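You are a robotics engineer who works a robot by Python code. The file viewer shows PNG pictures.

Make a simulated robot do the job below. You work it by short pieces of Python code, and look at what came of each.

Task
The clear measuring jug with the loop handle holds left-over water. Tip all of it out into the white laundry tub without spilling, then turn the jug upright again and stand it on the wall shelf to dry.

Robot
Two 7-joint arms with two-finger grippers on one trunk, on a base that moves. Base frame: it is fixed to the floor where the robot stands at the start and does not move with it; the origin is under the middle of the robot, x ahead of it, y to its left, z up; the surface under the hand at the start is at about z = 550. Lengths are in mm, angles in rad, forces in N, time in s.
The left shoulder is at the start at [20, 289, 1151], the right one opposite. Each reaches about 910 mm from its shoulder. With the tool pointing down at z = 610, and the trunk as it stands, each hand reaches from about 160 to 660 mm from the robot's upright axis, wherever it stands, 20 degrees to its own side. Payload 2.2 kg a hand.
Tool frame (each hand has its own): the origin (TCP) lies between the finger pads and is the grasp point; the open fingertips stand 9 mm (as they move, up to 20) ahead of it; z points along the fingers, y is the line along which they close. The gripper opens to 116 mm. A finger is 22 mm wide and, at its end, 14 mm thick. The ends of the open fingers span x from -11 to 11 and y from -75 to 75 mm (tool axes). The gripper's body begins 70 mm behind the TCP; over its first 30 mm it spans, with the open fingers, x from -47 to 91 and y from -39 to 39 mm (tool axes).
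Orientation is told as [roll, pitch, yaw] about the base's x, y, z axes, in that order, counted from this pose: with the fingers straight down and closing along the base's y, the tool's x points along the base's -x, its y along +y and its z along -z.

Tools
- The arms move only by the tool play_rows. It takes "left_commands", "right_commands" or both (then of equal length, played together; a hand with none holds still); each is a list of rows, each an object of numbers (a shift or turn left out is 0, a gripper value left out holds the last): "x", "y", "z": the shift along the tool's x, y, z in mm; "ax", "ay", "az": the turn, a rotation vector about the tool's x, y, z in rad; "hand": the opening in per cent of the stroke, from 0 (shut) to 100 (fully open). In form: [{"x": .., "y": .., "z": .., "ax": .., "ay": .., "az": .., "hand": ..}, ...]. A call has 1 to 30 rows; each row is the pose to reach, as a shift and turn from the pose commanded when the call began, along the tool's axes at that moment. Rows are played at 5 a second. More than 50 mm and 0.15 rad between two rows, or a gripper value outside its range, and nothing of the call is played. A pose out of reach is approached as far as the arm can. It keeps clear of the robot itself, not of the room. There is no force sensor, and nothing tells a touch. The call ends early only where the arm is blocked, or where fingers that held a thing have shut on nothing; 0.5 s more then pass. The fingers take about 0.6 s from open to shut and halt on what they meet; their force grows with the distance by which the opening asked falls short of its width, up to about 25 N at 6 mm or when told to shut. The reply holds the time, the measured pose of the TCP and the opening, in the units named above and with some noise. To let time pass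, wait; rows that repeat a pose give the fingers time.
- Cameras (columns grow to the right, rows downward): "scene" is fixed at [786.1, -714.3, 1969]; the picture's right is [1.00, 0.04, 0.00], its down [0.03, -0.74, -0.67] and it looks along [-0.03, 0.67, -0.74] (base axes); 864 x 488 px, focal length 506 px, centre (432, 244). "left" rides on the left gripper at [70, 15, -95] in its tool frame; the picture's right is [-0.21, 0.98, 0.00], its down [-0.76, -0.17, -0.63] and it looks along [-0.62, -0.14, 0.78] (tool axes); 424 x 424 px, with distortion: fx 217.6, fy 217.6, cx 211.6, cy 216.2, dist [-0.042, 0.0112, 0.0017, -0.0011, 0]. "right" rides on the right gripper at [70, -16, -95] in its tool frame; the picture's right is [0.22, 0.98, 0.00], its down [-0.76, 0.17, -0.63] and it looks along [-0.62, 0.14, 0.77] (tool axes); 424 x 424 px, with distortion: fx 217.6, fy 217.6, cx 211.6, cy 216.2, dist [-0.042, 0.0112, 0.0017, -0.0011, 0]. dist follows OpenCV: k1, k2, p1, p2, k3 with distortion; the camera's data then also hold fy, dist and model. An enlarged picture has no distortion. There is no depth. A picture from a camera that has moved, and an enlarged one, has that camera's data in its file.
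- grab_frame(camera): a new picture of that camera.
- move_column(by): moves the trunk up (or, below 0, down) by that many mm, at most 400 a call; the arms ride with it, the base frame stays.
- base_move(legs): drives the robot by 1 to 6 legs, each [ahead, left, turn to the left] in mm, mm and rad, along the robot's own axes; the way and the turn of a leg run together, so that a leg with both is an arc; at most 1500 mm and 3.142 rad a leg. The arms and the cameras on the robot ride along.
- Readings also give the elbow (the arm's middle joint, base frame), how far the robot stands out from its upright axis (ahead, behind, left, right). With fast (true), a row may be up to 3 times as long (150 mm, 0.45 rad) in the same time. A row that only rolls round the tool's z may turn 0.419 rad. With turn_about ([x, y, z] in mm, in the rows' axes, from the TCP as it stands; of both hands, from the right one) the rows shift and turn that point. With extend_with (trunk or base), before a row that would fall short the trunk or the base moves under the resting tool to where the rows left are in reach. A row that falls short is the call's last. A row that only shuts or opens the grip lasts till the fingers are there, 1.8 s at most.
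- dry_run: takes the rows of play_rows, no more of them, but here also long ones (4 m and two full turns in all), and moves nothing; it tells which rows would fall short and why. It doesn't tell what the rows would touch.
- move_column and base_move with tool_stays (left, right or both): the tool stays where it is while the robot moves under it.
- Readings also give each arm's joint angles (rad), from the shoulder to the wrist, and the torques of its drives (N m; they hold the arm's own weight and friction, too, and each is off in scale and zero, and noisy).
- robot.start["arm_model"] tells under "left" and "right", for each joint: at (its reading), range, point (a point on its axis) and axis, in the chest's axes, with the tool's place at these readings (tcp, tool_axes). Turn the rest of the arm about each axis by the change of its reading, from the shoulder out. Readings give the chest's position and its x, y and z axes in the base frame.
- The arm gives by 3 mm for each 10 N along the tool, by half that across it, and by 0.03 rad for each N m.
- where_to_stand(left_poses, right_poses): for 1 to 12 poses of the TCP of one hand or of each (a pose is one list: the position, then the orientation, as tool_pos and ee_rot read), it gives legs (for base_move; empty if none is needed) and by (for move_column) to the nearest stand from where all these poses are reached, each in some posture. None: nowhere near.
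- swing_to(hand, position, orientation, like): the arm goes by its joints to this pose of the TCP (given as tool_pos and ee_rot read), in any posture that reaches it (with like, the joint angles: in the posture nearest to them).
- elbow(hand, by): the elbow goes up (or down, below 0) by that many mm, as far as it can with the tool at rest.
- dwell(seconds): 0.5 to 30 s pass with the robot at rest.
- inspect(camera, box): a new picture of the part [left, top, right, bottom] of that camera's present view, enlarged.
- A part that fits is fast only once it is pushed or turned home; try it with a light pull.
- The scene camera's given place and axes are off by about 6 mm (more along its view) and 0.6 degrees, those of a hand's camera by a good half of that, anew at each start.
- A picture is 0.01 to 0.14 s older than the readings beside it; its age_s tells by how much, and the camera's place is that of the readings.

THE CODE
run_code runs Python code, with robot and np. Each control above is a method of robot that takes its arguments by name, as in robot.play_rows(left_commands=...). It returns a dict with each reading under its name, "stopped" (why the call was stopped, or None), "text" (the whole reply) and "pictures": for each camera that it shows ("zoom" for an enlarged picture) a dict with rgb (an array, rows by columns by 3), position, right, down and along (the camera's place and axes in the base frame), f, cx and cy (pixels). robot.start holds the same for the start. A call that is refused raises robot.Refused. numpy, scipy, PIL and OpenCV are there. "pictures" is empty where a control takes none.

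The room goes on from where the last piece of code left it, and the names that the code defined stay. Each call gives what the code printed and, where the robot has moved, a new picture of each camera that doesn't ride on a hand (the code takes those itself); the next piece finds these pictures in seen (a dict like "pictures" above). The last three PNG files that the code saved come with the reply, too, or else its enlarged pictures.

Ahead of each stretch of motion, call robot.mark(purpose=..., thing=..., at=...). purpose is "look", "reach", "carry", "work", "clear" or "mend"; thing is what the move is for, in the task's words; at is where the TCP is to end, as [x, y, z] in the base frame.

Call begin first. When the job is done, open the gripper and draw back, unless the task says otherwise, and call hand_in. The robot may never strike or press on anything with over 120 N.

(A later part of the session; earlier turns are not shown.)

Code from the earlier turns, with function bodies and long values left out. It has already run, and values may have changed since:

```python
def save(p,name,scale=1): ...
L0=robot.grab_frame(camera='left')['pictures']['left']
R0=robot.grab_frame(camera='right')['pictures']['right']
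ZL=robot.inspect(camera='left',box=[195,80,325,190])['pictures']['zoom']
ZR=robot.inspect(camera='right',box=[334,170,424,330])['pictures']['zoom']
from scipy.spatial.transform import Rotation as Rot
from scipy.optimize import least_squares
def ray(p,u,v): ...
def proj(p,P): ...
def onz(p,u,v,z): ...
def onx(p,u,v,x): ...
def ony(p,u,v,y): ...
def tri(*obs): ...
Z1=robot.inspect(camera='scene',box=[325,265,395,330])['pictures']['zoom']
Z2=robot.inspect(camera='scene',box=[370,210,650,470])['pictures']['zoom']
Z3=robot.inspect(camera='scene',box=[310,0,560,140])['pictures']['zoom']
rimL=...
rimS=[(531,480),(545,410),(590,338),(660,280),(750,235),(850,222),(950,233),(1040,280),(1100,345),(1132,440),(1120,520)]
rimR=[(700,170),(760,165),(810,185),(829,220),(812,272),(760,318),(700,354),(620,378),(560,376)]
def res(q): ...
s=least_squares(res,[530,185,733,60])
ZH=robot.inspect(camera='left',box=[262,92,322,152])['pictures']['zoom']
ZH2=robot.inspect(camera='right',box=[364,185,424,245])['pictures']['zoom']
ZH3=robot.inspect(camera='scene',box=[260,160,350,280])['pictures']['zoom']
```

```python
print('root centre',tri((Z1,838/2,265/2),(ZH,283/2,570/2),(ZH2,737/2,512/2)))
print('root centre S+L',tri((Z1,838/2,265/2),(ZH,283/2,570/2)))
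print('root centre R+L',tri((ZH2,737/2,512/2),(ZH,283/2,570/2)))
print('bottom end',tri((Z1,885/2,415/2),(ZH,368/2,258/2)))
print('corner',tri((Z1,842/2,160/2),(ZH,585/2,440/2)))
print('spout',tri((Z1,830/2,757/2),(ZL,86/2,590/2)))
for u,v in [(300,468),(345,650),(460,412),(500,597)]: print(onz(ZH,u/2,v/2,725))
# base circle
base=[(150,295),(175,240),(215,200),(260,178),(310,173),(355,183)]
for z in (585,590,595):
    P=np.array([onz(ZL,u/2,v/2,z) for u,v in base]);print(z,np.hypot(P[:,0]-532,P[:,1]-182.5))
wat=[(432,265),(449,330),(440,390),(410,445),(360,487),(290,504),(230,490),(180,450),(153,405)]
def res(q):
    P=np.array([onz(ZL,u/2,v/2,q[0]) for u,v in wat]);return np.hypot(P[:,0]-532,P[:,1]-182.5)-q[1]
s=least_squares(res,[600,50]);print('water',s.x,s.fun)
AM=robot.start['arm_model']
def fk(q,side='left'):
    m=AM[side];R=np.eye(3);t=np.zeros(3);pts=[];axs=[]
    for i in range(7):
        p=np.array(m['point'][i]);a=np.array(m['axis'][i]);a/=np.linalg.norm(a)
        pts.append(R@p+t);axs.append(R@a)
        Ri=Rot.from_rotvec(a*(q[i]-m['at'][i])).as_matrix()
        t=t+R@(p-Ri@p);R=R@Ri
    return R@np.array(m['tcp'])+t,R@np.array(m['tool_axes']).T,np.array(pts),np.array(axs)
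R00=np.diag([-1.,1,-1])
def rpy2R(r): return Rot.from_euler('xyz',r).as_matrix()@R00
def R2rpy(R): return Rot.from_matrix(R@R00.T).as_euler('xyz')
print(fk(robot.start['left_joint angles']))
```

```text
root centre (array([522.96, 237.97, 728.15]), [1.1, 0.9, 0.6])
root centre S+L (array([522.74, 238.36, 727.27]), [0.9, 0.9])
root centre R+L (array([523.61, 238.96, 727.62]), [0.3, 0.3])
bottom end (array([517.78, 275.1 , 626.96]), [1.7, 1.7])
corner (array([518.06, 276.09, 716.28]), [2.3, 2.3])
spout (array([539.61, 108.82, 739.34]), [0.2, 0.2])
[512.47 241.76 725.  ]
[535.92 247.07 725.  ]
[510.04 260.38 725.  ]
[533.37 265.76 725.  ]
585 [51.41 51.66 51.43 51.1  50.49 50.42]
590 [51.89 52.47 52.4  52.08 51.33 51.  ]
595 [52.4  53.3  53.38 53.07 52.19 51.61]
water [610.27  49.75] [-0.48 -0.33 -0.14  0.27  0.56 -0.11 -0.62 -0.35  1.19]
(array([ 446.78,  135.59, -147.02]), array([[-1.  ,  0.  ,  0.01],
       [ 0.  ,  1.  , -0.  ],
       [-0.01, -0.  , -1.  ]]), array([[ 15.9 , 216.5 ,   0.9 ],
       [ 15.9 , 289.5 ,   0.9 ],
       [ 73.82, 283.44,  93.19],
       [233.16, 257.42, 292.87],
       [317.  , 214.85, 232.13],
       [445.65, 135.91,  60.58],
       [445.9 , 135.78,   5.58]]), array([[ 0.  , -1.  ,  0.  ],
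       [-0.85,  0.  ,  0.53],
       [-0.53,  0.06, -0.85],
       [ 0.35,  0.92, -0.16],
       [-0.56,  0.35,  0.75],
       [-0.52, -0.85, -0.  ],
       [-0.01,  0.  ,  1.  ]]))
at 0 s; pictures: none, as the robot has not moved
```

```python
from scipy.spatial.transform import Slerp
d2r=np.pi/180
PHI=30*d2r
def Rz(a): return Rot.from_euler('z',a).as_matrix()
def Rx(a): return Rot.from_euler('x',a).as_matrix()
def Ry(a): return Rot.from_euler('y',a).as_matrix()
RG=Ry(-(np.pi/2-PHI))@R00   # tool in jug frame (jug: +y to handle, z up)
def toolR(yaw,tilt=0): return Rz(yaw*d2r)@Rx(tilt*d2r)@RG
cmdP=np.array(robot.start['left_tool_pos']);cmdR=rpy2R([0,0,0])
def rows_from(poses,P0=None,R0_=None):
    P0=cmdP if P0 is None else P0;R0_=cmdR if R0_ is None else R0_
    rows=[]
    for ps in poses:
        P,R=ps[0],ps[1]
        s=R0_.T@(np.array(P)-P0);a=Rot.from_matrix(R0_.T@R).as_rotvec()
        r=dict(x=s[0],y=s[1],z=s[2],ax=a[0],ay=a[1],az=a[2]);r={k:float(v) for k,v in r.items()}
        if len(ps)>2 and ps[2] is not None: r['hand']=float(ps[2])
        rows.append(r)
    return rows
G=np.array([518.3,276,678.]);GR=toolR(7.5)
LIP=np.array([0,-168,61.])  # lip from TCP in jug frame
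def pourpose(lip,yaw,tilt): return (np.array(lip)-Rz(yaw*d2r)@Rx(tilt*d2r)@LIP,toolR(yaw,tilt))
way=[(G-80*GR[:,2],GR),(G,GR),(G+[0,0,330],GR)]
for t,z in ((0,1060),(30,1010),(60,940),(90,880),(120,870)): way.append(pourpose([570,-160,z],-45,t))
for t,z in ((60,1000),(0,1100)): way.append(pourpose([500,-100,z],-45,t))
way+=[([520,250,1480],toolR(5)),([750,300,1470],toolR(5)),([750,300,1440],toolR(5))]
for w in way: print(np.array(w[0]),w[1][:,2],'wrist',np.array(w[0])-208*w[1][:,2])
print(robot.dry_run(left_commands=rows_from(way))['text'])
```

```text
[449.61 266.96 718.  ] [ 0.86  0.11 -0.5 ] wrist [271.02 243.44 822.  ]
[518.3 276.  678. ] [ 0.86  0.11 -0.5 ] wrist [339.71 252.49 782.  ]
[ 518.3  276.  1008. ] [ 0.86  0.11 -0.5 ] wrist [ 339.71  252.49 1112.  ]
[688.79 -41.21 999.  ] [ 0.61 -0.61 -0.5 ] wrist [ 561.42   86.17 1103.  ]
[ 694.45  -35.55 1041.17] [ 0.79 -0.44 -0.43] wrist [ 530.3    55.05 1131.24]
[ 666.75  -63.25 1054.99] [ 0.92 -0.31 -0.25] wrist [ 475.69    0.44 1106.99]
[ 613.13 -116.87 1048.  ] [ 0.97 -0.26 -0.  ] wrist [ 412.22  -63.03 1048.  ]
[ 547.96 -182.04 1045.99] [ 0.92 -0.31  0.25] wrist [ 356.9  -118.36  993.99]
[ 596.75   -3.25 1114.99] [ 0.92 -0.31 -0.25] wrist [ 405.69   60.44 1166.99]
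[ 618.79   18.79 1039.  ] [ 0.61 -0.61 -0.5 ] wrist [ 491.42  146.17 1143.  ]
[ 520  250 1480] [ 0.86  0.08 -0.5 ] wrist [ 340.55  234.3  1584.  ]
[ 750  300 1470] [ 0.86  0.08 -0.5 ] wrist [ 570.55  284.3  1574.  ]
[ 750  300 1440] [ 0.86  0.08 -0.5 ] wrist [ 570.55  284.3  1544.  ]
left hand would fall short: row 1, 2, 3, 8, 9 (row 1: joint 5, 7 at its end (1 is at the shoulder); short by 50.0 mm and 0.175 rad; another posture of the arm reaches the last pose; with extend_with the robot looks for a place from which the rows are in reach)
at 0 s; pictures: scene
```

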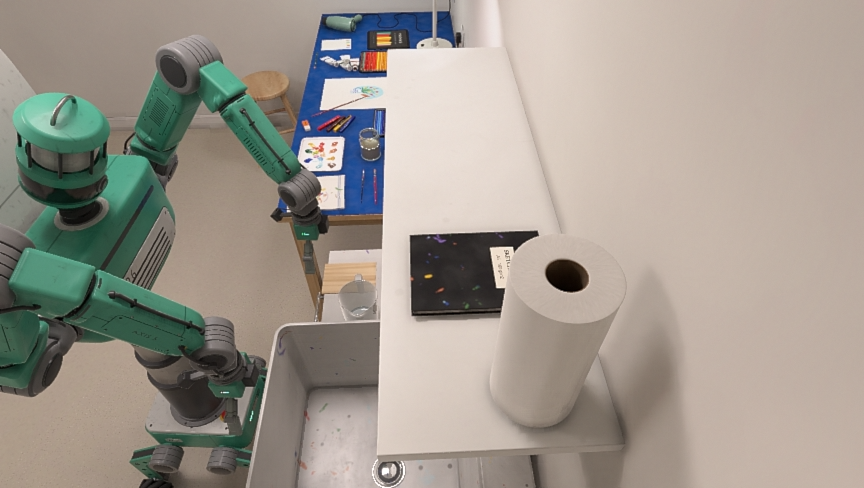

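```python
CH=np.array(robot.start['chest position']);CA=np.array(robot.start['chest axes']).T
q0=np.array(robot.start['left_joint angles'])
RNG=np.array(AM['left']['range'])
def fkb(q,dz=0):
    p,R,pts,axs=fk(q);c=CH+[0,0,dz]
    return CA@p+c,CA@R,pts@CA.T+c
print(fkb(q0)[0])
def swivel(pts):
    S,E,W=pts[1],pts[3],pts[5];n=(W-S)/np.linalg.norm(W-S)
    side=np.cross([0,0,1.],n);side/=np.linalg.norm(side);up=np.cross(n,side)
    return np.arctan2((E-S)@side,(E-S)@up)
def ik(P,R,sw,qi,dz=0):
    def r(q):
        p,Rr,pts=fkb(q,dz)
        return np.r_[(p-P)/300,Rot.from_matrix(Rr@R.T).as_rotvec(),np.angle(np.exp(1j*(swivel(pts)-sw*d2r)))]
    s=least_squares(r,qi);q=s.x.copy();q=(q+np.pi)%(2*np.pi)-np.pi
    return q,s.cost
def flip(q):
    q=q.copy();q[4]+=np.pi;q[5]*=-1;q[6]+=np.pi;return (q+np.pi)%(2*np.pi)-np.pi
print('start swivel',swivel(fkb(q0)[2])/d2r)
for sw in (15,45,90,130):
    print('swivel',sw);q=q0.copy()
    for s_ in np.linspace(10,sw,6): q,_=ik(cmdP,cmdR,s_,q)
    for w in way:
        q,c=ik(np.array(w[0],float),w[1],sw,q)
        qa=q if q[5]<0 else flip(q)
        print(qa,flip(qa)[4:],round(c,4),fkb(q)[2][3].round())
```

```text
[ 450.76  135.01 1001.43]
start swivel 9.339393644820044
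swivel 15
[ 1.61  0.04  0.16  2.05 -2.98 -1.51  3.04] [ 0.17  1.51 -0.1 ] 0.0 [ 385.  297. 1135.]
[ 1.55  0.08  0.17  1.78 -3.01 -1.3   2.98] [ 0.13  1.3  -0.16] 0.0 [ 383.  313. 1111.]
[ 2.52  0.17  0.21  2.36 -2.76 -0.95  2.78] [ 0.38  0.95 -0.36] 0.0 [ 255.  343. 1426.]
[ 2.13 -0.15  0.4   1.38  2.18 -0.29 -2.66] [-0.97  0.29  0.48] 0.0 [ 340.  224. 1316.]
[ 2.22 -0.18  0.46  1.47 -3.03 -0.35  2.18] [ 0.11  0.35 -0.97] 0.0 [ 321.  211. 1344.]
[ 2.24 -0.28  0.54  1.56 -2.74 -0.75  1.52] [ 0.41  0.75 -1.62] 0.0 [ 309.  174. 1343.]
[ 2.17 -0.44  0.59  1.58 -2.7  -1.18  1.11] [ 0.44  1.18 -2.03] 0.0 [ 300.  117. 1311.]
[ 2.09 -0.62  0.59  1.52 -2.76 -1.49  0.68] [ 0.38  1.49 -2.46] 0.0 [ 281.   62. 1269.]
[ 2.49 -0.12  0.59  1.94 -2.76 -0.83  1.57] [ 0.38  0.83 -1.58] 0.0 [ 260.  228. 1420.]
[ 2.36 -0.01  0.39  1.77  2.36 -0.39 -2.89] [-0.78  0.39  0.25] 0.0 [ 298.  272. 1388.]
[-3.09  0.19  0.37  1.56 -0.72 -0.78  0.66] [ 2.42  0.78 -2.48] 0.0 [  31.  346. 1512.]
[ 2.45  0.06  0.26  0.49 -0.4  -0.94  0.19] [ 2.74  0.94 -2.95] 0.0 [ 275.  301. 1413.]
[ 2.53  0.08  0.25  0.73 -0.46 -0.8   0.27] [ 2.69  0.8  -2.88] 0.0 [ 254.  312. 1431.]
swivel 45
[ 1.47  0.44  0.49  2.05  3.08 -1.53  2.58] [-0.06  1.53 -0.56] 0.0 [ 351.  432. 1090.]
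[ 1.4   0.45  0.56  1.78  3.07 -1.31  2.55] [-0.07  1.31 -0.6 ] 0.0 [ 347.  431. 1068.]
[ 2.34  0.6   0.53  2.36 -2.66 -1.16  2.26] [ 0.48  1.16 -0.88] 0.0 [ 261.  482. 1346.]
[ 1.95  0.12  0.81  1.38 -2.74 -0.14  1.85] [ 0.4   0.14 -1.3 ] 0.0 [ 367.  309. 1265.]
[ 2.02  0.09  0.86  1.47 -2.6  -0.48  1.31] [ 0.54  0.48 -1.83] 0.0 [ 358.  298. 1290.]
[ 2.   -0.01  0.89  1.56 -2.77 -0.9   1.04] [ 0.38  0.9  -2.1 ] 0.0 [ 359.  262. 1285.]
[ 1.92 -0.18  0.89  1.58 -2.93 -1.3   0.73] [ 0.21  1.3  -2.41] 0.0 [ 360.  200. 1253.]
[ 1.83 -0.37  0.87  1.52 -3.11 -1.57  0.32] [ 0.03  1.57 -2.82] 0.0 [ 346.  136. 1215.]
[ 2.21  0.18  0.92  1.94 -2.72 -1.    1.05] [ 0.42  1.   -2.1 ] 0.0 [ 324.  331. 1351.]
[ 2.14  0.31  0.77  1.77 -2.91 -0.25  2.02] [ 0.23  0.25 -1.13] 0.0 [ 329.  380. 1324.]
[ 2.99  0.48  0.82  1.56 -1.24 -1.09  0.92] [ 1.9   1.09 -2.22] 0.0 [  93.  437. 1477.]
[ 2.39  0.16  0.78  0.49 -0.98 -1.03  0.31] [ 2.16  1.03 -2.83] 0.0 [ 283.  326. 1402.]
[ 2.44  0.24  0.76  0.73 -1.06 -0.93  0.45] [ 2.08  0.93 -2.69] 0.0 [ 269.  354. 1411.]
swivel 90
[ 0.83  0.85  1.36  2.05  2.78 -1.38  1.9 ] [-0.36  1.38 -1.24] 0.0 [210. 542. 968.]
[ 0.8   0.77  1.45  1.78  2.81 -1.18  1.9 ] [-0.34  1.18 -1.24] 0.0 [222. 519. 951.]
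[ 1.47  0.99  1.55  2.36 -2.73 -1.5   1.57] [ 0.41  1.5  -1.57] 0.0 [ 245.  576. 1128.]
[ 1.5   0.3   1.54  1.38 -2.14 -0.54  0.6 ] [ 1.    0.54 -2.54] 0.0 [ 376.  367. 1125.]
[ 1.54  0.27  1.56  1.47 -2.54 -0.79  0.53] [ 0.6   0.79 -2.61] 0.0 [ 379.  356. 1140.]
[ 1.51  0.18  1.53  1.56 -2.94 -1.07  0.39] [ 0.2   1.07 -2.76] 0.0 [ 383.  324. 1127.]
[ 1.43  0.03  1.44  1.58  2.96 -1.31  0.13] [-0.18  1.31 -3.01] 0.0 [ 381.  269. 1096.]
[ 1.35 -0.13  1.35  1.52  2.64 -1.43 -0.22] [-0.5   1.43  2.92] 0.0 [ 367.  211. 1067.]
[ 1.59  0.38  1.59  1.94 -2.84 -1.25  0.36] [ 0.3   1.25 -2.78] 0.0 [ 370.  396. 1160.]
[ 1.56  0.55  1.56  1.77 -2.22 -0.66  0.76] [ 0.92  0.66 -2.38] 0.0 [ 348.  451. 1147.]
[ 2.39  0.64  1.74  1.56 -1.8  -1.66  0.95] [ 1.34  1.66 -2.19] 0.0 [ 229.  480. 1382.]
[ 2.22  0.23  1.57  0.49 -1.76 -1.22  0.35] [ 1.38  1.22 -2.79] 0.0 [ 307.  342. 1371.]
[ 2.19  0.34  1.58  0.73 -1.82 -1.21  0.49] [ 1.32  1.21 -2.65] 0.0 [ 308.  382. 1356.]
swivel 130
[ 0.05  0.69  2.32  2.05  2.64 -1.12  1.31] [-0.5   1.12 -1.83] 0.0 [ 57. 502. 857.]
[ 0.17  0.6   2.34  1.78  2.67 -0.95  1.31] [-0.47  0.95 -1.83] 0.0 [ 94. 475. 845.]
[ 0.63  0.69  2.52  2.36 -2.97 -1.69  0.94] [ 0.17  1.69 -2.21] 0.0 [213. 506. 929.]
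[ 1.09  0.18  2.2   1.38 -2.34 -0.9   0.17] [ 0.8   0.9  -2.97] 0.0 [350. 327. 998.]
[ 1.11  0.14  2.19  1.47 -2.72 -1.03  0.  ] [ 0.42  1.03 -3.14] 0.0 [ 354.  314. 1005.]
[ 1.05  0.07  2.11  1.56  3.12 -1.11 -0.18] [-0.02  1.11  2.96] 0.0 [345. 286. 984.]
[ 0.96 -0.03  1.96  1.58  2.66 -1.14 -0.38] [-0.48  1.14  2.76] 0.0 [325. 249. 953.]
[ 0.89 -0.14  1.82  1.52  2.26 -1.12 -0.61] [-0.88  1.12  2.53] 0.0 [303. 209. 933.]
[ 1.05  0.21  2.19  1.94 -3.05 -1.37 -0.24] [0.09 1.37 2.9 ] 0.0 [343. 338. 986.]
[ 1.02  0.36  2.28  1.77 -2.34 -1.09  0.29] [ 0.8   1.09 -2.85] 0.0 [328. 396. 986.]
[ 1.93  0.39  2.49  1.56 -2.37 -2.1   0.69] [ 0.77  2.1  -2.45] 0.0 [ 334.  410. 1295.]
[ 2.07  0.17  2.29  0.49 -2.41 -1.37  0.27] [ 0.73  1.37 -2.88] 0.0 [ 329.  328. 1343.]
[ 1.96  0.26  2.3   0.73 -2.43 -1.43  0.35] [ 0.71  1.43 -2.79] 0.0 [ 344.  359. 1306.]
at 0 s; pictures: none, as the robot has not moved
```

```python
qB=np.array([1.9,-0.1,0.8,1.5,0.1,1.4,-2.4])
for lip in ([640,-130,890],[610,-110,890],[680,-150,890]):
  for yaw in (-20,-35,-50):
    for sw in (20,35,50):
        P,R=pourpose(lip,yaw,118)
        q,c=ik(P,R,sw,qB);W=fkb(q)[2][5]
        print(lip,yaw,sw,q,'W',W.round(),'dist to R finger',np.hypot(W[0]-389,W[1]+194).round())
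```

```text
[640, -130, 890] -20 20 [ 1.91 -0.65  0.56  1.06  0.69  1.47 -2.79] W [ 431. -178. 1018.] dist to R finger 45.0
[640, -130, 890] -20 35 [ 1.82 -0.55  0.74  1.06  0.48  1.55 -2.9 ] W [ 431. -178. 1018.] dist to R finger 45.0
[640, -130, 890] -20 50 [ 1.71 -0.46  0.92  1.06  0.26  1.59 -3.03] W [ 431. -178. 1018.] dist to R finger 45.0
[640, -130, 890] -35 20 [ 2.   -0.53  0.59  1.32  0.44  1.4  -2.59] W [ 426. -122. 1018.] dist to R finger 81.0
[640, -130, 890] -35 35 [ 1.89 -0.41  0.76  1.32  0.26  1.45 -2.75] W [ 426. -122. 1018.] dist to R finger 81.0
[640, -130, 890] -35 50 [ 1.77 -0.31  0.92  1.32  0.07  1.48 -2.92] W [ 426. -122. 1018.] dist to R finger 81.0
[640, -130, 890] -50 20 [ 2.03 -0.42  0.57  1.47  0.13  1.32 -2.42] W [ 435.  -67. 1018.] dist to R finger 135.0
[640, -130, 890] -50 35 [ 1.92 -0.29  0.74  1.47 -0.02  1.33 -2.61] W [ 435.  -67. 1018.] dist to R finger 135.0
[640, -130, 890] -50 50 [ 1.8  -0.17  0.91  1.47 -0.16  1.32 -2.79] W [ 435.  -67. 1018.] dist to R finger 135.0
[610, -110, 890] -20 20 [ 2.   -0.61  0.62  1.26  0.7   1.57 -2.71] W [ 401. -158. 1018.] dist to R finger 38.0
[610, -110, 890] -20 35 [ 1.89 -0.5   0.78  1.26  0.49  1.66 -2.85] W [ 401. -158. 1018.] dist to R finger 38.0
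[610, -110, 890] -20 50 [ 1.76 -0.4   0.94  1.26  0.26  1.72 -3.  ] W [ 401. -158. 1018.] dist to R finger 38.0
[610, -110, 890] -35 20 [ 2.06 -0.5   0.63  1.49  0.44  1.5  -2.55] W [ 396. -102. 1018.] dist to R finger 92.0
[610, -110, 890] -35 35 [ 1.94 -0.37  0.77  1.49  0.26  1.56 -2.72] W [ 396. -102. 1018.] dist to R finger 92.0
[610, -110, 890] -35 50 [ 1.81 -0.26  0.93  1.49  0.07  1.59 -2.9 ] W [ 396. -102. 1018.] dist to R finger 92.0
[610, -110, 890] -50 20 [ 2.09 -0.39  0.6   1.62  0.13  1.42 -2.41] W [ 405.  -47. 1018.] dist to R finger 148.0
[610, -110, 890] -50 35 [ 1.97 -0.25  0.75  1.62 -0.02  1.43 -2.6 ] W [ 405.  -47. 1018.] dist to R finger 148.0
[610, -110, 890] -50 50 [ 1.83 -0.13  0.91  1.62 -0.16  1.42 -2.8 ] W [ 405.  -47. 1018.] dist to R finger 148.0
[680, -150, 890] -20 20 [ 1.74 -0.7   0.46  0.73  0.7   1.31 -2.9 ] W [ 471. -198. 1018.] dist to R finger 82.0
[680, -150, 890] -20 35 [ 1.68 -0.62  0.67  0.73  0.48  1.36 -2.99] W [ 471. -198. 1018.] dist to R finger 82.0
[680, -150, 890] -20 50 [ 1.61 -0.56  0.87  0.73  0.25  1.4  -3.08] W [ 471. -198. 1018.] dist to R finger 82.0
[680, -150, 890] -35 20 [ 1.9  -0.57  0.53  1.07  0.44  1.26 -2.65] W [ 466. -142. 1018.] dist to R finger 93.0
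[680, -150, 890] -35 35 [ 1.81 -0.47  0.72  1.07  0.25  1.3  -2.79] W [ 466. -142. 1018.] dist to R finger 93.0
[680, -150, 890] -35 50 [ 1.71 -0.38  0.91  1.07  0.07  1.33 -2.93] W [ 466. -142. 1018.] dist to R finger 93.0
[680, -150, 890] -50 20 [ 1.95 -0.46  0.54  1.25  0.12  1.18 -2.43] W [ 475.  -87. 1018.] dist to R finger 137.0
[680, -150, 890] -50 35 [ 1.86 -0.34  0.72  1.25 -0.02  1.19 -2.6 ] W [ 475.  -87. 1018.] dist to R finger 137.0
[680, -150, 890] -50 50 [ 1.75 -0.23  0.9   1.25 -0.17  1.18 -2.77] W [ 475.  -87. 1018.] dist to R finger 137.0
at 0 s; pictures: none, as the robot has not moved
```

```python
MID=np.array([425.,245,850]);MIDR=Rz(4*d2r)@Ry(-42*d2r)@R00
qm,c=ik(MID,MIDR,28,np.array([2.1,0.2,0.3,2.1,0.1,0.9,-0.3]));print(qm,c)
poses=[]
for s in np.linspace(0,1,13)[1:]:
    q=q0+(qm-q0)*s;p,R,pts=fkb(q);poses.append((p+(cmdP-fkb(q0)[0])*(1-s),R));print(round(s,2),p,R2rpy(R),q[5].round(2),pts[3].round())
way=[(G-60*GR[:,2],GR),(G,GR),(G+[0,0,330],GR)]
for t,z in ((0,1060),(30,1020),(60,960),(90,900),(118,890)): way.append(pourpose([605,-125,z],-50,t))
print(robot.dry_run(left_commands=rows_from(poses+way))['text'])
```

```text
[ 2.11  0.27  0.34  2.41  0.37  1.08 -0.46] 2.935132862096279e-22
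0.08 [452.22 123.78 979.19] [-0.11 -0.04 -0.03] -0.57 [ 250.  266. 1434.]
0.17 [454.04 115.16 959.93] [-0.2  -0.09 -0.03] -0.42 [ 262.  276. 1425.]
0.25 [456.24 109.9  943.11] [-0.27 -0.15 -0.03] -0.27 [ 272.  286. 1416.]
0.33 [458.65 108.58 928.18] [-0.33 -0.22 -0.01] -0.12 [ 282.  296. 1405.]
0.42 [460.87 111.61 914.66] [-0.37 -0.29  0.03] 0.03 [ 292.  306. 1395.]
0.5 [462.39 119.16 902.18] [-0.39 -0.36  0.06] 0.18 [ 301.  316. 1383.]
0.58 [462.58 131.21 890.53] [-0.39 -0.43  0.1 ] 0.33 [ 309.  326. 1372.]
0.67 [460.82 147.55 879.69] [-0.37 -0.5   0.13] 0.48 [ 317.  336. 1359.]
0.75 [456.53 167.75 869.82] [-0.32 -0.57  0.15] 0.63 [ 324.  346. 1347.]
0.83 [449.27 191.23 861.27] [-0.24 -0.64  0.15] 0.78 [ 330.  356. 1334.]
0.92 [438.78 217.25 854.48] [-0.14 -0.69  0.12] 0.93 [ 335.  366. 1320.]
1.0 [425. 245. 850.] [ 0.   -0.73  0.07] 1.08 [ 339.  375. 1307.]
left hand would fall short: row 18 (row 18: the arm would meet the robot's body; short by 34.0 mm and 0.401 rad; another posture of the arm reaches the last pose; with extend_with the robot looks for a place from which the rows are in reach)
at 0 s; pictures: scene
```

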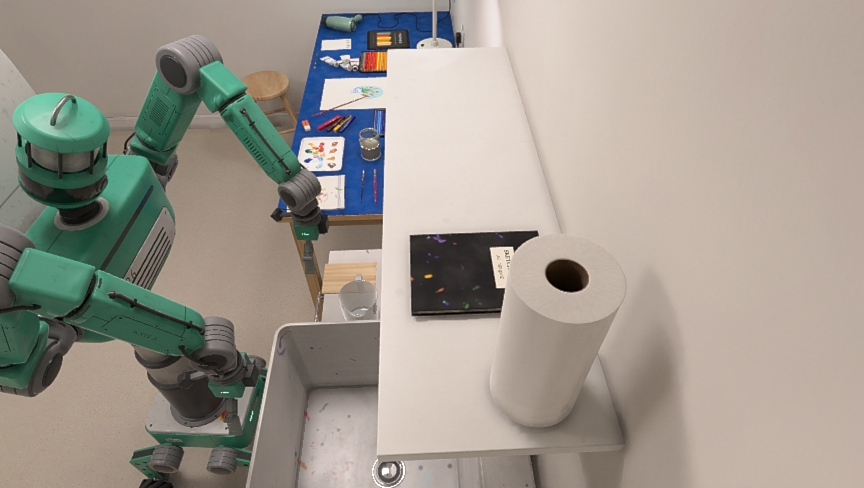

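```python
def full(lipxy=(605,-125),yend=-50):
    way=[(G-60*GR[:,2],GR),(G,GR),(G+[0,0,330],GR)]
    seq=[(0,-10,[570,-20,1075]),(30,-22,[590,-85,1040]),(60,yend+13,[*lipxy,965]),(90,yend+3,[*lipxy,900]),(118,yend,[*lipxy,890])]
    for t,y,l in seq: way.append(pourpose(l,y,t))
    for t,y,l in [(60,yend+13,[590,-100,990]),(0,0,[540,0,1150])]: way.append(pourpose(l,y,t))
    way+=[([520,250,1480-190],toolR(15)),([740,320,1470-190],toolR(15)),([740,320,1440-190],toolR(15))]
    return way
way=full()
q=qm.copy()
for w in way:
    q,c=ik(np.array(w[0],float),w[1],30,q);print(np.array(w[0]),q)
print(robot.dry_run(left_commands=rows_from(poses+way))['text'])
```

```text
[466.78 269.22 708.  ] [ 1.55  0.26  0.32  1.99  0.05  1.48 -0.35]
[518.3 276.  678. ] [ 1.49  0.27  0.36  1.78  0.03  1.31 -0.38]
[ 518.3  276.  1008. ] [ 2.45  0.39  0.35  2.36  0.45  1.05 -0.63]
[ 599.17  145.45 1014.  ] [ 2.32  0.23  0.52  2.05  0.42  0.78 -0.75]
[ 655.93   78.18 1071.17] [ 2.3   0.09  0.65  1.78  0.71  0.78 -1.52]
[ 687.34  -15.72 1079.99] [ 2.17 -0.08  0.7   1.57  0.53  0.86 -1.94]
[ 649.61  -83.4  1068.  ] [ 2.07 -0.2   0.7   1.58  0.23  1.14 -2.2 ]
[ 585.84 -141.08 1066.97] [ 2.01 -0.33  0.71  1.6   0.06  1.43 -2.55]
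[ 672.34    9.28 1104.99] [ 2.25 -0.01  0.71  1.68  0.53  0.87 -1.94]
[ 540.  168. 1089.] [ 2.56  0.28  0.6   2.24  0.77  0.9  -0.86]
[ 520  250 1290] [ 2.99  0.4   0.59  2.06  1.52  0.92 -1.5 ]
[ 740  320 1280] [ 2.53  0.28  0.46  1.31  1.69  0.66 -1.95]
[ 740  320 1250] [ 2.5   0.29  0.45  1.37  1.58  0.64 -1.83]
left hand would fall short: row 17 (row 17: the arm would meet the robot's body; short by 26.0 mm and 0.14 rad; another posture of the arm reaches the last pose; with extend_with the robot looks for a place from which the rows are in reach)
at 0 s; pictures: scene
```

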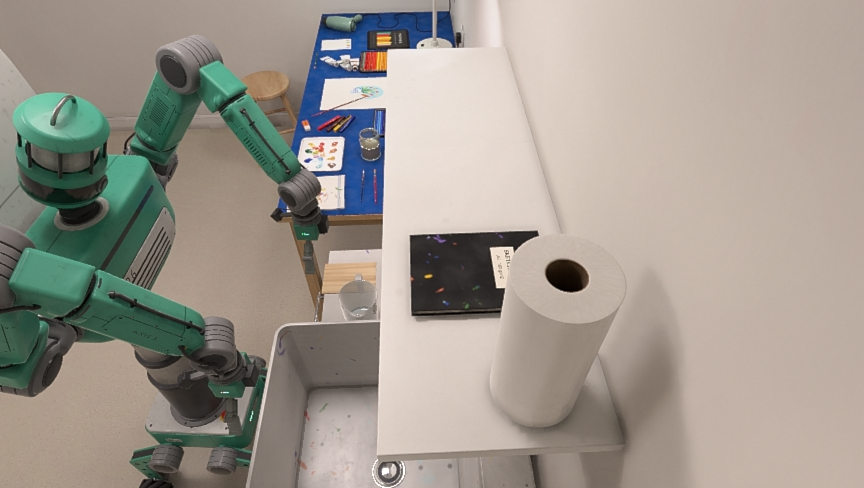

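```python
r=robot.dry_run(left_commands=rows_from(poses));print({k:v for k,v in r.items() if k!='pictures'})
for n in (0,2,3,4):
  base=poses+way[:n];P,R=base[-1]
  for sg in (1,-1):
    ex=[(P,R@Rz(sg*a)) for a in (0.5,1,1.5,2,2.5,3,3.5,4)]
    print(n,len(base),sg,robot.dry_run(left_commands=rows_from(base+ex))['text'][:200])
```

```text
{'stopped': None, 'text': 'every row is in reach', 'every row is in reach': ''}
0 12 1 every row is in reach
0 12 -1 left hand would fall short: row 19 (row 19: the arm would meet the robot's body; short by 0.0 mm and 2.217 rad; another posture of the arm reaches the last pose; with extend_with the robot looks for a
2 14 1 every row is in reach
2 14 -1 every row is in reach
3 15 1 left hand would fall short: row 22, 23 (row 22: the arm would meet the robot's body; short by 0.0 mm and 0.384 rad; another posture of the arm reaches the last pose; with extend_with the robot looks f
3 15 -1 left hand would fall short: row 22 (row 22: the arm would meet the robot's body; short by 0.0 mm and 1.431 rad; another posture of the arm reaches the last pose; with extend_with the robot looks for a
4 16 1 left hand would fall short: row 22, 23, 24 (row 22: the arm would meet the robot's body; short by 0.0 mm and 0.262 rad; another posture of the arm reaches the last pose; with extend_with the robot loo
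4 16 -1 every row is in reach
at 0 s; pictures: scene
```

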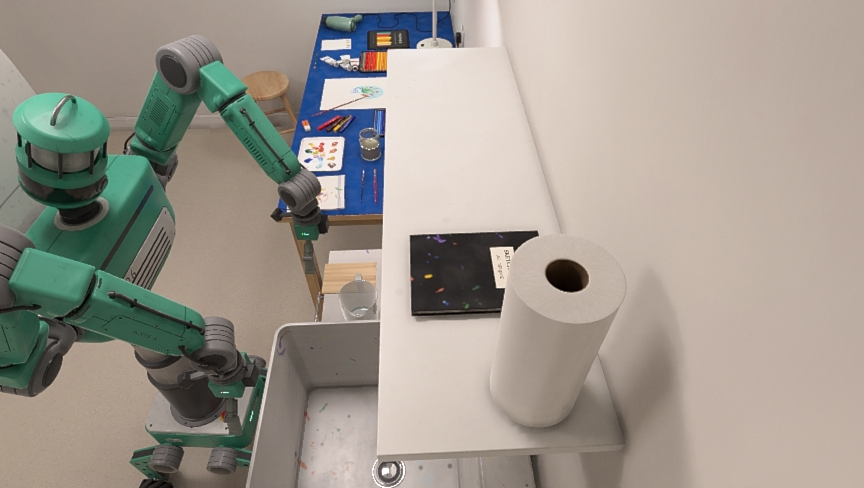

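```python
def jac(q):
    p,R,pts,axs=fk(q);J=np.zeros((6,7))
    for i in range(7):
        J[:3,i]=CA@np.cross(axs[i],p-pts[i])/1000;J[3:,i]=CA@axs[i]
    return J
def track(q,way,dz=0,show=True):
    q=q.copy();P0,R0_,_=fkb(q,dz);out=[]
    for w in way:
        P=np.array(w[0],float);sl=Slerp([0,1],Rot.from_matrix([R0_,w[1]]))
        for s in np.linspace(0,1,16)[1:]:
            for k in range(2):
                p,R,_=fkb(q,dz);e=np.r_[(P0+(P-P0)*s-p)/1000,Rot.from_matrix(sl(s).as_matrix()@R.T).as_rotvec()]
                J=jac(q);q+=J.T@np.linalg.solve(J@J.T+1e-5*np.eye(6),e)
        P0,R0_=P,w[1];pts=fkb(q,dz)[2];out.append(q.copy())
        if show: print(P.round(),q,round(swivel(pts)/d2r),pts[3].round())
    return out
track(q0,poses+way)
for sw in (55,75):
    print(sw);qm2,c=ik(MID,MIDR,sw,qm);print(qm2);track(qm2,way)
```

```text
[456. 123. 977.] [ 2.52 -0.01  0.41  1.93 -0.26 -0.57  0.52] 13 [ 256.  274. 1429.]
[457. 115. 958.] [ 2.47  0.04  0.41  1.97 -0.27 -0.43  0.49] 16 [ 269.  289. 1419.]
[459. 109. 941.] [ 2.43  0.06  0.41  2.01 -0.29 -0.28  0.47] 18 [ 279.  300. 1409.]
[461. 108. 926.] [ 2.4   0.08  0.39  2.06 -0.31 -0.12  0.46] 18 [ 287.  305. 1401.]
[463. 111. 913.] [ 2.38  0.07  0.36  2.1  -0.31  0.03  0.46] 17 [ 293.  303. 1394.]
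[464. 119. 901.] [ 2.36  0.04  0.32  2.15 -0.31  0.19  0.45] 15 [ 298.  293. 1389.]
[464. 131. 889.] [ 2.35 -0.01  0.27  2.19 -0.28  0.35  0.45] 11 [ 302.  277. 1384.]
[462. 147. 879.] [ 2.33 -0.07  0.21  2.24 -0.23  0.49  0.43] 6 [ 305.  256. 1378.]
[457. 168. 869.] [ 2.31 -0.14  0.16  2.28 -0.16  0.62  0.42] 1 [ 307.  232. 1370.]
[450. 191. 861.] [ 2.28 -0.22  0.11  2.33 -0.08  0.74  0.4 ] -3 [ 309.  207. 1360.]
[439. 217. 854.] [ 2.26 -0.29  0.06  2.37  0.02  0.83  0.38] -9 [ 310.  182. 1347.]
[425. 245. 850.] [ 2.22 -0.37  0.02  2.41  0.12  0.91  0.35] -14 [ 309.  156. 1331.]
[467. 269. 708.] [ 1.6  -0.37 -0.15  1.99  0.34  1.34  0.33] -15 [ 362.  162. 1130.]
[518. 276. 678.] [ 1.54 -0.32 -0.19  1.78  0.31  1.2   0.29] -16 [ 366.  179. 1110.]
[ 518.  276. 1008.] [ 2.56 -0.37 -0.06  2.36  0.09  0.81  0.37] -19 [ 234.  161. 1419.]
[ 599.  145. 1014.] [ 2.51 -0.39  0.07  2.05 -0.05  0.63  0.33] -15 [ 245.  150. 1404.]
[ 656.   78. 1071.] [ 2.54 -0.69 -0.05  1.78 -0.08  0.39  0.13] -34 [ 205.   58. 1366.]
[ 687.  -16. 1080.] [ 2.34 -1.02 -0.38  1.57  0.01  0.42 -0.11] -55 [ 184.  -16. 1269.]
[ 650.  -83. 1068.] [ 2.03 -1.3  -0.76  1.58  0.45  0.61 -0.67] -70 [ 136.  -56. 1183.]
[ 586. -141. 1067.] [ 1.89 -1.45 -0.85  1.6   0.82  0.83 -1.33] -71 [  90.  -70. 1152.]
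[ 672.    9. 1105.] [ 2.39 -1.1  -0.48  1.68 -0.21  0.49  0.19] -63 [ 163.  -28. 1263.]
[ 540.  168. 1089.] [ 2.86 -0.64  0.05  2.24 -0.19  0.48  0.81] -34 [ 132.   71. 1422.]
[ 520.  250. 1290.] [ 3.21 -0.33  0.03  2.06 -0.35 -0.17  0.76] -23 [  27.  171. 1497.]
[ 740.  320. 1280.] [ 2.6  -0.11 -0.1   1.31 -0.42 -0.3   0.64] -9 [ 235.  254. 1445.]
[ 740.  320. 1250.] [ 2.57 -0.14 -0.14  1.37 -0.42 -0.22  0.68] -12 [ 241.  243. 1439.]
55
[ 1.89  0.64  0.65  2.41  0.42  1.26 -0.91]
[467. 269. 708.] [ 1.42  0.51  0.58  1.99 -0.1   1.47 -0.65] 50 [ 339.  451. 1075.]
[518. 276. 678.] [ 1.38  0.47  0.6   1.78 -0.09  1.31 -0.63] 47 [ 342.  438. 1063.]
[ 518.  276. 1008.] [ 2.22  0.74  0.68  2.36  0.49  1.24 -1.04] 55 [ 260.  519. 1303.]
[ 599.  145. 1014.] [ 2.12  0.48  0.81  2.05  0.51  0.93 -1.15] 52 [ 317.  436. 1306.]
[ 656.   78. 1071.] [ 2.26  0.14  0.71  1.78  0.71  0.82 -1.6 ] 35 [ 316.  320. 1363.]
[ 687.  -16. 1080.] [ 2.22 -0.15  0.62  1.57  0.55  0.82 -1.84] 23 [ 320.  218. 1347.]
[ 650.  -83. 1068.] [ 2.21 -0.38  0.5   1.58  0.34  1.07 -1.94] 11 [ 304.  138. 1325.]
[ 586. -141. 1067.] [ 2.23 -0.65  0.41  1.6   0.35  1.35 -2.15] -1 [ 262.   60. 1301.]
[ 672.    9. 1105.] [ 2.3  -0.07  0.63  1.68  0.54  0.82 -1.84] 24 [ 308.  244. 1372.]
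[ 540.  168. 1089.] [ 2.35  0.5   0.85  2.24  0.79  1.13 -1.12] 50 [ 271.  442. 1368.]
[ 520.  250. 1290.] [ 2.75  0.62  0.92  2.06  1.37  1.24 -1.55] 51 [ 157.  480. 1431.]
[ 740.  320. 1280.] [ 2.36  0.48  0.88  1.31  1.36  0.93 -1.97] 55 [ 270.  435. 1373.]
[ 740.  320. 1250.] [ 2.34  0.49  0.85  1.37  1.3   0.91 -1.89] 54 [ 273.  441. 1366.]
75
[ 1.57  0.86  1.02  2.42  0.4   1.4  -1.23]
[467. 269. 708.] [ 1.2   0.7   0.9   1.99 -0.23  1.42 -0.93] 69 [ 287.  506. 1026.]
[518. 276. 678.] [ 1.19  0.65  0.92  1.78 -0.2   1.27 -0.9 ] 66 [ 296.  489. 1019.]
[ 518.  276. 1008.] [ 1.85  0.94  1.12  2.37  0.46  1.4  -1.36] 76 [ 253.  566. 1203.]
[ 599.  145. 1014.] [ 1.81  0.65  1.19  2.05  0.51  1.09 -1.49] 73 [ 323.  485. 1214.]
[ 656.   78. 1071.] [ 1.98  0.36  1.09  1.78  0.64  1.06 -1.95] 61 [ 348.  390. 1277.]
[ 687.  -16. 1080.] [ 2.    0.08  0.96  1.57  0.46  0.99 -2.22] 50 [ 360.  292. 1285.]
[ 650.  -83. 1068.] [ 2.   -0.12  0.8   1.58  0.18  1.16 -2.32] 39 [ 355.  221. 1281.]
[ 586. -141. 1067.] [ 2.03 -0.36  0.67  1.6   0.09  1.43 -2.51] 27 [ 331.  143. 1277.]
[ 672.    9. 1105.] [ 2.05  0.16  0.98  1.68  0.48  1.   -2.24] 51 [ 350.  323. 1304.]
[ 540.  168. 1089.] [ 1.96  0.68  1.28  2.24  0.72  1.39 -1.42] 74 [ 303.  494. 1258.]
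[ 520.  250. 1290.] [ 2.31  0.76  1.46  2.06  1.18  1.62 -1.67] 77 [ 234.  517. 1339.]
[ 740.  320. 1280.] [ 2.08  0.59  1.38  1.31  1.07  1.19 -2.08] 80 [ 302.  466. 1302.]
[ 740.  320. 1250.] [ 2.05  0.62  1.36  1.37  1.03  1.18 -2.02] 80 [ 303.  474. 1291.]
at 0 s; pictures: none, as the robot has not moved
```

```python
MID=np.array([440.,255,830]);MIDR=Rz(5*d2r)@Ry(-45*d2r)@R00
qm2,c=ik(MID,MIDR,72,qm);print(qm2,c)
for s in np.linspace(0,1,11)[1:]:
    q=q0+(qm2-q0)*s;p,R,pts=fkb(q);print(round(s,2),p,R2rpy(R),'tips',(p+R@[0,-75,9]).round(),(p+R@[0,75,9]).round(),pts[3].round())
```

```text
[ 1.56  0.84  0.95  2.35  0.29  1.37 -1.17] 4.172252073128485e-28
0.1 [448.41  98.12 968.18] [-0.22 -0.05 -0.11] tips [440.  23. 976.] [457. 169. 943.] [ 268.  288. 1420.]
0.2 [447.91  67.64 946.68] [-0.4  -0.14 -0.16] tips [434.  -4. 968.] [463. 132. 909.] [ 292.  319. 1393.]
0.3 [451.27  47.3  933.37] [-0.55 -0.26 -0.14] tips [434. -20. 964.] [472. 104. 888.] [ 312.  350. 1362.]
0.4 [458.63  39.75 924.08] [-0.65 -0.39 -0.07] tips [440. -24. 959.] [482.  92. 875.] [ 326.  380. 1329.]
0.5 [468.32  46.29 914.94] [-0.71 -0.5   0.03] tips [450. -17. 952.] [494.  98. 866.] [ 334.  410. 1293.]
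0.6 [477.37  66.96 903.2 ] [-0.71 -0.6   0.13] tips [462.   2. 938.] [502. 122. 857.] [ 336.  439. 1257.]
0.7 [482.13 100.6  887.63] [-0.65 -0.69  0.21] tips [472.  32. 917.] [504. 161. 847.] [ 331.  467. 1221.]
0.8 [479.08 145.09 868.72] [-0.51 -0.76  0.24] tips [476.  73. 890.] [495. 212. 836.] [ 320.  494. 1187.]
0.9 [465.51 197.62 848.48] [-0.29 -0.8   0.2 ] tips [471. 123. 857.] [473. 270. 828.] [ 304.  519. 1156.]
1.0 [440. 255. 830.] [ 0.   -0.79  0.09] tips [453. 181. 824.] [440. 330. 824.] [ 282.  543. 1129.]
at 0 s; pictures: none, as the robot has not moved
```

```python
qm2,c=ik(MID,MIDR,67,qm)
robot.mark(purpose='reach',thing='clear measuring jug with the loop handle',at=[float(v) for v in G])
r=robot.swing_to(hand='left',position=MID.tolist(),orientation=R2rpy(MIDR).tolist(),like=qm2.tolist())
print(r['text'])
cmdP=MID.copy();cmdR=MIDR.copy()
L1=robot.grab_frame(camera='left')['pictures']['left'];save(L1,'L1.png',2)
print(proj(L1,[G,[531,182,739],[531,182,587]]))
```

```text
time: 4.0
left_tool_pos: [439.4, 255.1, 831.7]
left_ee_rot: [-0.001, -0.785, 0.088]
left_width: 114.3
left_joint angles: [1.695, 0.763, 0.791, 2.365, 0.304, 1.34, -1.04]
left_joint torques: [16.83, -0.84, 5.3, 3.3, -0.82, 0.64, -0.12]
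left_elbow: [295.8, 525.9, 1164.3]
right_tool_pos: [390.2, -268.6, 999.4]
right_ee_rot: [-0.003, 0.0, -0.001]
right_width: 114.5
right_joint angles: [2.754, 0.112, 0.129, 2.211, -0.283, -0.572, 0.316]
right_joint torques: [14.27, -0.87, 0.78, -3.33, 0.04, -0.44, -0.29]
right_elbow: [187.1, -326.0, 1475.7]
trunk travel left (down, up): [-294.0, 196.0]
robot x, y, heading: [-1.8, 1.1, 0.002]
stands out: [460.0, 275.0, 606.0, 381.0]
chest position: [3.9, 0.6, 1149.9]
chest axes: [[1.0, 0.0, -0.0034], [0.0, 1.0, -0.0007], [0.0034, 0.0007, 1.0]]
[[216.07  65.66]
 [136.19 144.44]
 [122.82  20.75]]
at 4 s; pictures: scene, L1.png
```

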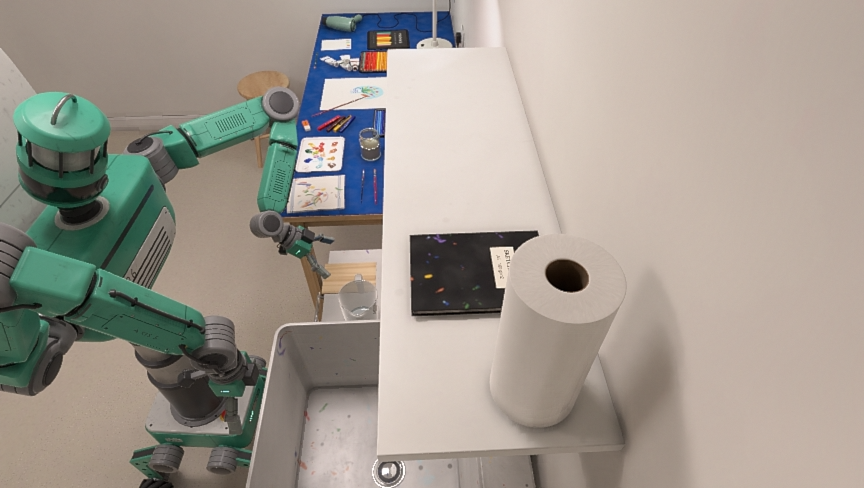

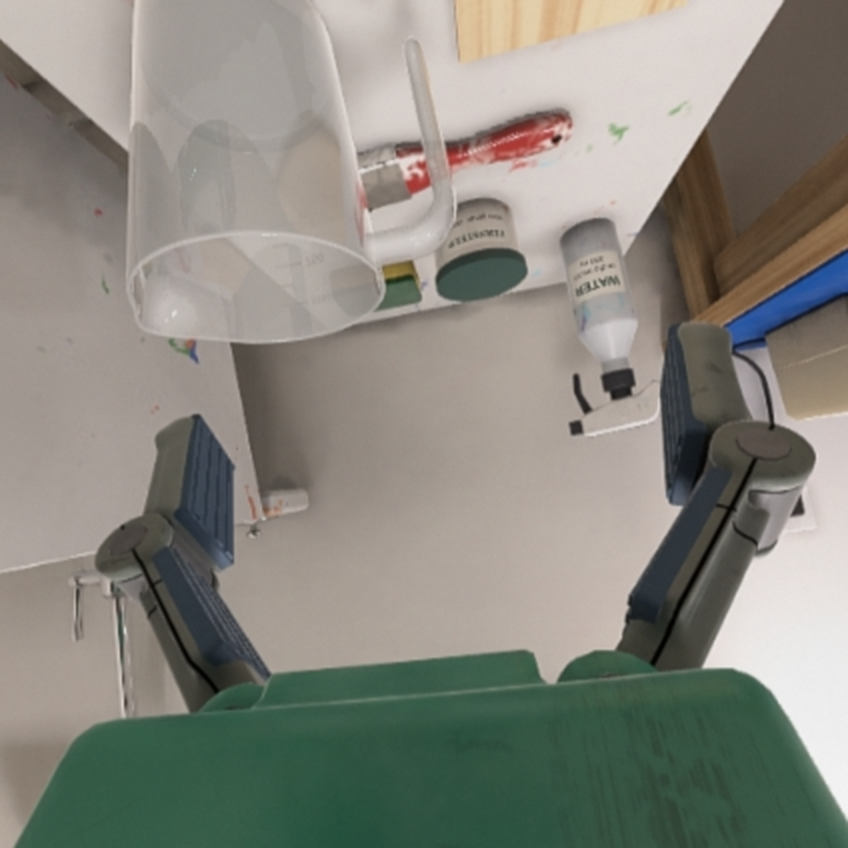

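```python
ZA=robot.inspect(camera='left',box=[140,5,280,150])['pictures']['zoom']
ZB=robot.inspect(camera='left',box=[0,260,140,424])['pictures']['zoom']
save(ZA,'ZA.png',2);save(ZB,'ZB.png',2)
for u,v in [(117,590),(128,718),(80,735),(40,790),(20,840),(0,848)]: print((u,v),ony(L1,u/2,v/2,-245))
print('board corner',tri((L1,460/2,62/2),(L0,597/2,239/2)))
print('green spot',tri((L1,618/2,131/2),(L0,703/2,294/2)))
print('green spot2',tri((L1,680/2,109/2),(L0,742/2,277/2)))
```

```text
(117, 590) [ 929.81 -245.    936.03]
(128, 718) [ 930.21 -245.   1113.71]
(80, 735) [ 851.84 -245.   1092.93]
(40, 790) [ 797.6  -245.   1120.24]
(20, 840) [ 774.17 -245.   1152.73]
(0, 848) [ 754.98 -245.   1144.8 ]
board corner (array([548.3 , 302.36, 610.  ]), [0.3, 0.3])
green spot (array([641.31, 432.28, 599.35]), [0.1, 0.1])
green spot2 (array([629.08, 475.01, 599.04]), [0.7, 0.7])
at 4 s; pictures: ZA.png, ZB.png
```

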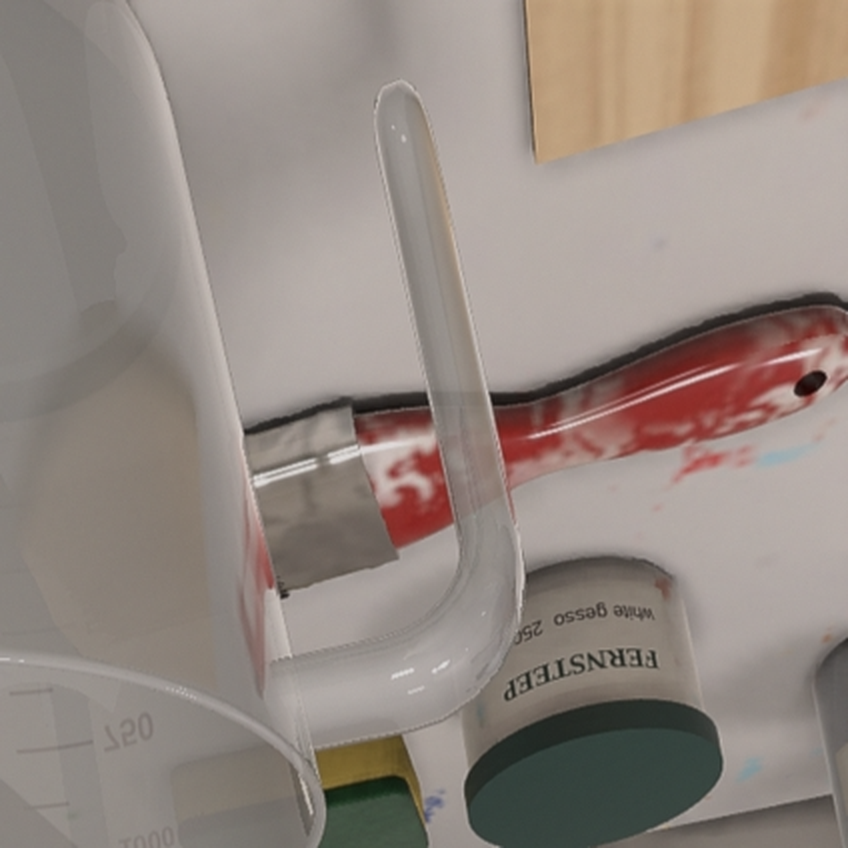

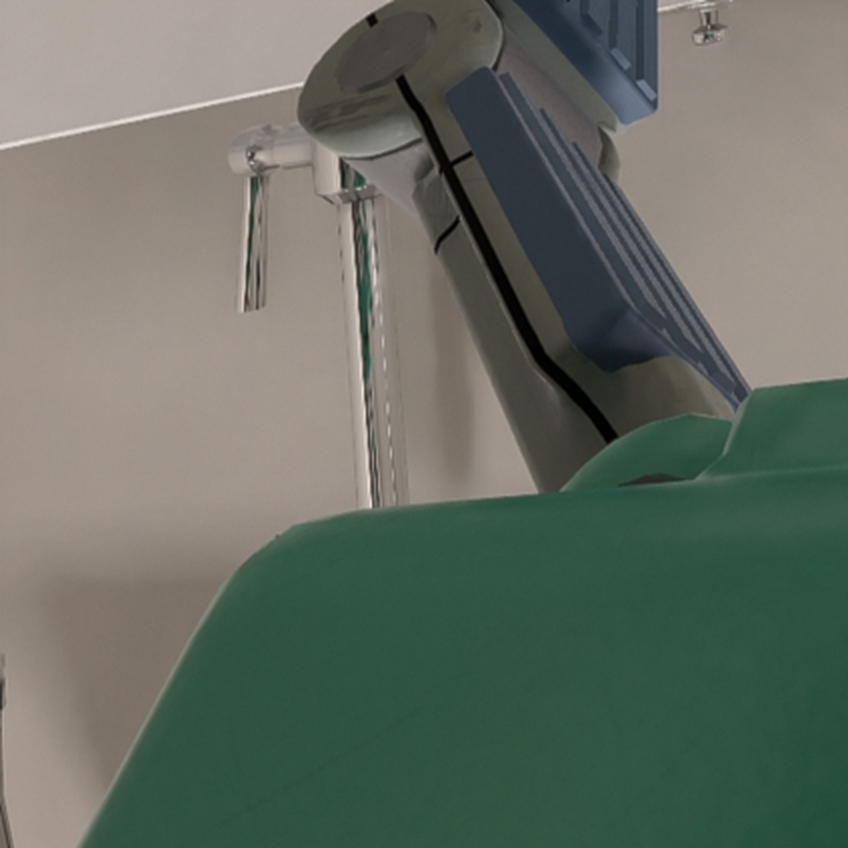

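```python
print('tap outlet',ony(ZB,0,655/2,-255))
print('bottom',tri((ZA,400/2,112/2),(ZH,368/2,258/2)))
print('corner',tri((ZA,465/2,650/2),(ZH,575/2,455/2)))
print('root',tri((ZA,280/2,705/2),(ZH,283/2,570/2)))
for (u1,u2,v) in [(376,430,130),(408,467,290),(441,500,455),(459,520,545)]:
    a=onx(ZA,u1/2,v/2,518.5);b=onx(ZA,u2/2,v/2,518.5);print(a,b,(a+b)/2)
rim1=[(160,252),(200,238),(250,231),(300,235),(345,250),(375,272),(384,292),(365,318),(320,336),(260,343)]
def res(q):
    cx,cy,z,r=q;out=[]
    for p,pts in((ZL,rimL),(L1,rim1)):
        for u,v in pts:
            P=onz(p,u/2,v/2,z);out.append(np.hypot(P[0]-cx,P[1]-cy)-r)
    return out
s=least_squares(res,[530,185,733,60]);print(s.x,np.array(s.fun))
```

```text
tap outlet [ 749.92 -255.   1070.6 ]
bottom (array([518.19, 274.76, 627.83]), [1.4, 1.4])
corner (array([514.5 , 269.88, 733.74]), [1.1, 1.1])
root (array([520.53, 236.62, 733.86]), [0.8, 0.8])
[518.5  268.73 629.12] [518.5  278.33 631.32] [518.5  273.53 630.22]
[518.5  269.66 661.75] [518.5  279.98 664.  ] [518.5  274.82 662.88]
[518.5  270.6  694.27] [518.5  280.73 696.38] [518.5  275.66 695.33]
[518.5  271.09 711.55] [518.5  281.47 713.64] [518.5  276.28 712.6 ]
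[529.08 180.46 746.55  60.65] [-0.14  0.53  0.3   0.37  0.25  0.27  0.1   0.31  1.07  1.81  1.79  2.04  0.09 -2.13 -0.14  0.12  0.93  0.33 -1.72 -2.78 -1.6  -0.97 -0.64 -0.19]
at 4 s; pictures: none, as the robot has not moved
```

```python
from scipy.interpolate import CubicSpline,PchipInterpolator
G=np.array([517.,275.3,685.])
def play(poses,**kw):
    global cmdP,cmdR
    r=robot.play_rows(left_commands=rows_from(poses),**kw)
    cmdP=np.array(poses[-1][0],float);cmdR=poses[-1][1].copy()
    print('stopped',r['stopped']);print({k:r[k] for k in ('time','left_tool_pos','left_ee_rot','left_width','left_joint angles','left_joint torques','left_elbow','chest position')})
    print('cmd',cmdP,R2rpy(cmdR).round(3).tolist())
    return r
def ease(n):
    s=np.linspace(0,1,n+1)[1:];return 0.35*s+0.65*(3*s**2-2*s**3)
def bez(pts,s):
    pts=[np.array(p,float) for p in pts]
    while len(pts)>1: pts=[a+(b-a)*s for a,b in zip(pts[:-1],pts[1:])]
    return pts[0]
def slerp(Ra,Rb,s): return Slerp([0,1],Rot.from_matrix([Ra,Rb]))(min(1,max(0,s))).as_matrix()
def steps(poses):
    P,R=cmdP,cmdR;o=[]
    for p in poses:
        o.append((round(float(np.linalg.norm(p[0]-P))),round(float(Rot.from_matrix(R.T@p[1]).magnitude()),3)));P,R=p[0],p[1]
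    return o
PRE=G-50*GR[:,2]
poses=[(bez([cmdP,G-105*GR[:,2],PRE],s),slerp(cmdR,GR,s),max(26,100-74*s*1.8)) for s in ease(7)]
print(steps(poses))
r=play(poses)
L2=robot.grab_frame(camera='left')['pictures']['left'];save(L2,'L2.png',2)
ZC=robot.inspect(camera='scene',box=[290,230,400,330])['pictures']['zoom'];save(ZC,'ZC.png')
```

```text
[(16, 0.023), (24, 0.038), (26, 0.047), (24, 0.05), (20, 0.047), (15, 0.038), (9, 0.023)]
stopped None
{'time': 5.8, 'left_tool_pos': [473.5, 269.7, 708.6], 'left_ee_rot': [-0.007, -1.046, 0.143], 'left_width': 28.4, 'left_joint angles': [1.333, 0.614, 0.731, 1.988, -0.152, 1.442, -0.791], 'left_joint torques': [17.27, 0.43, 4.61, 4.5, -0.73, 1.05, -0.12], 'left_elbow': [317.3, 481.3, 1053.8], 'chest position': [4.1, 0.5, 1149.8]}
cmd [474.07 269.65 710.  ] [0.0, -1.047, 0.131]
at 6 s; pictures: scene, L2.png, ZC.png
```

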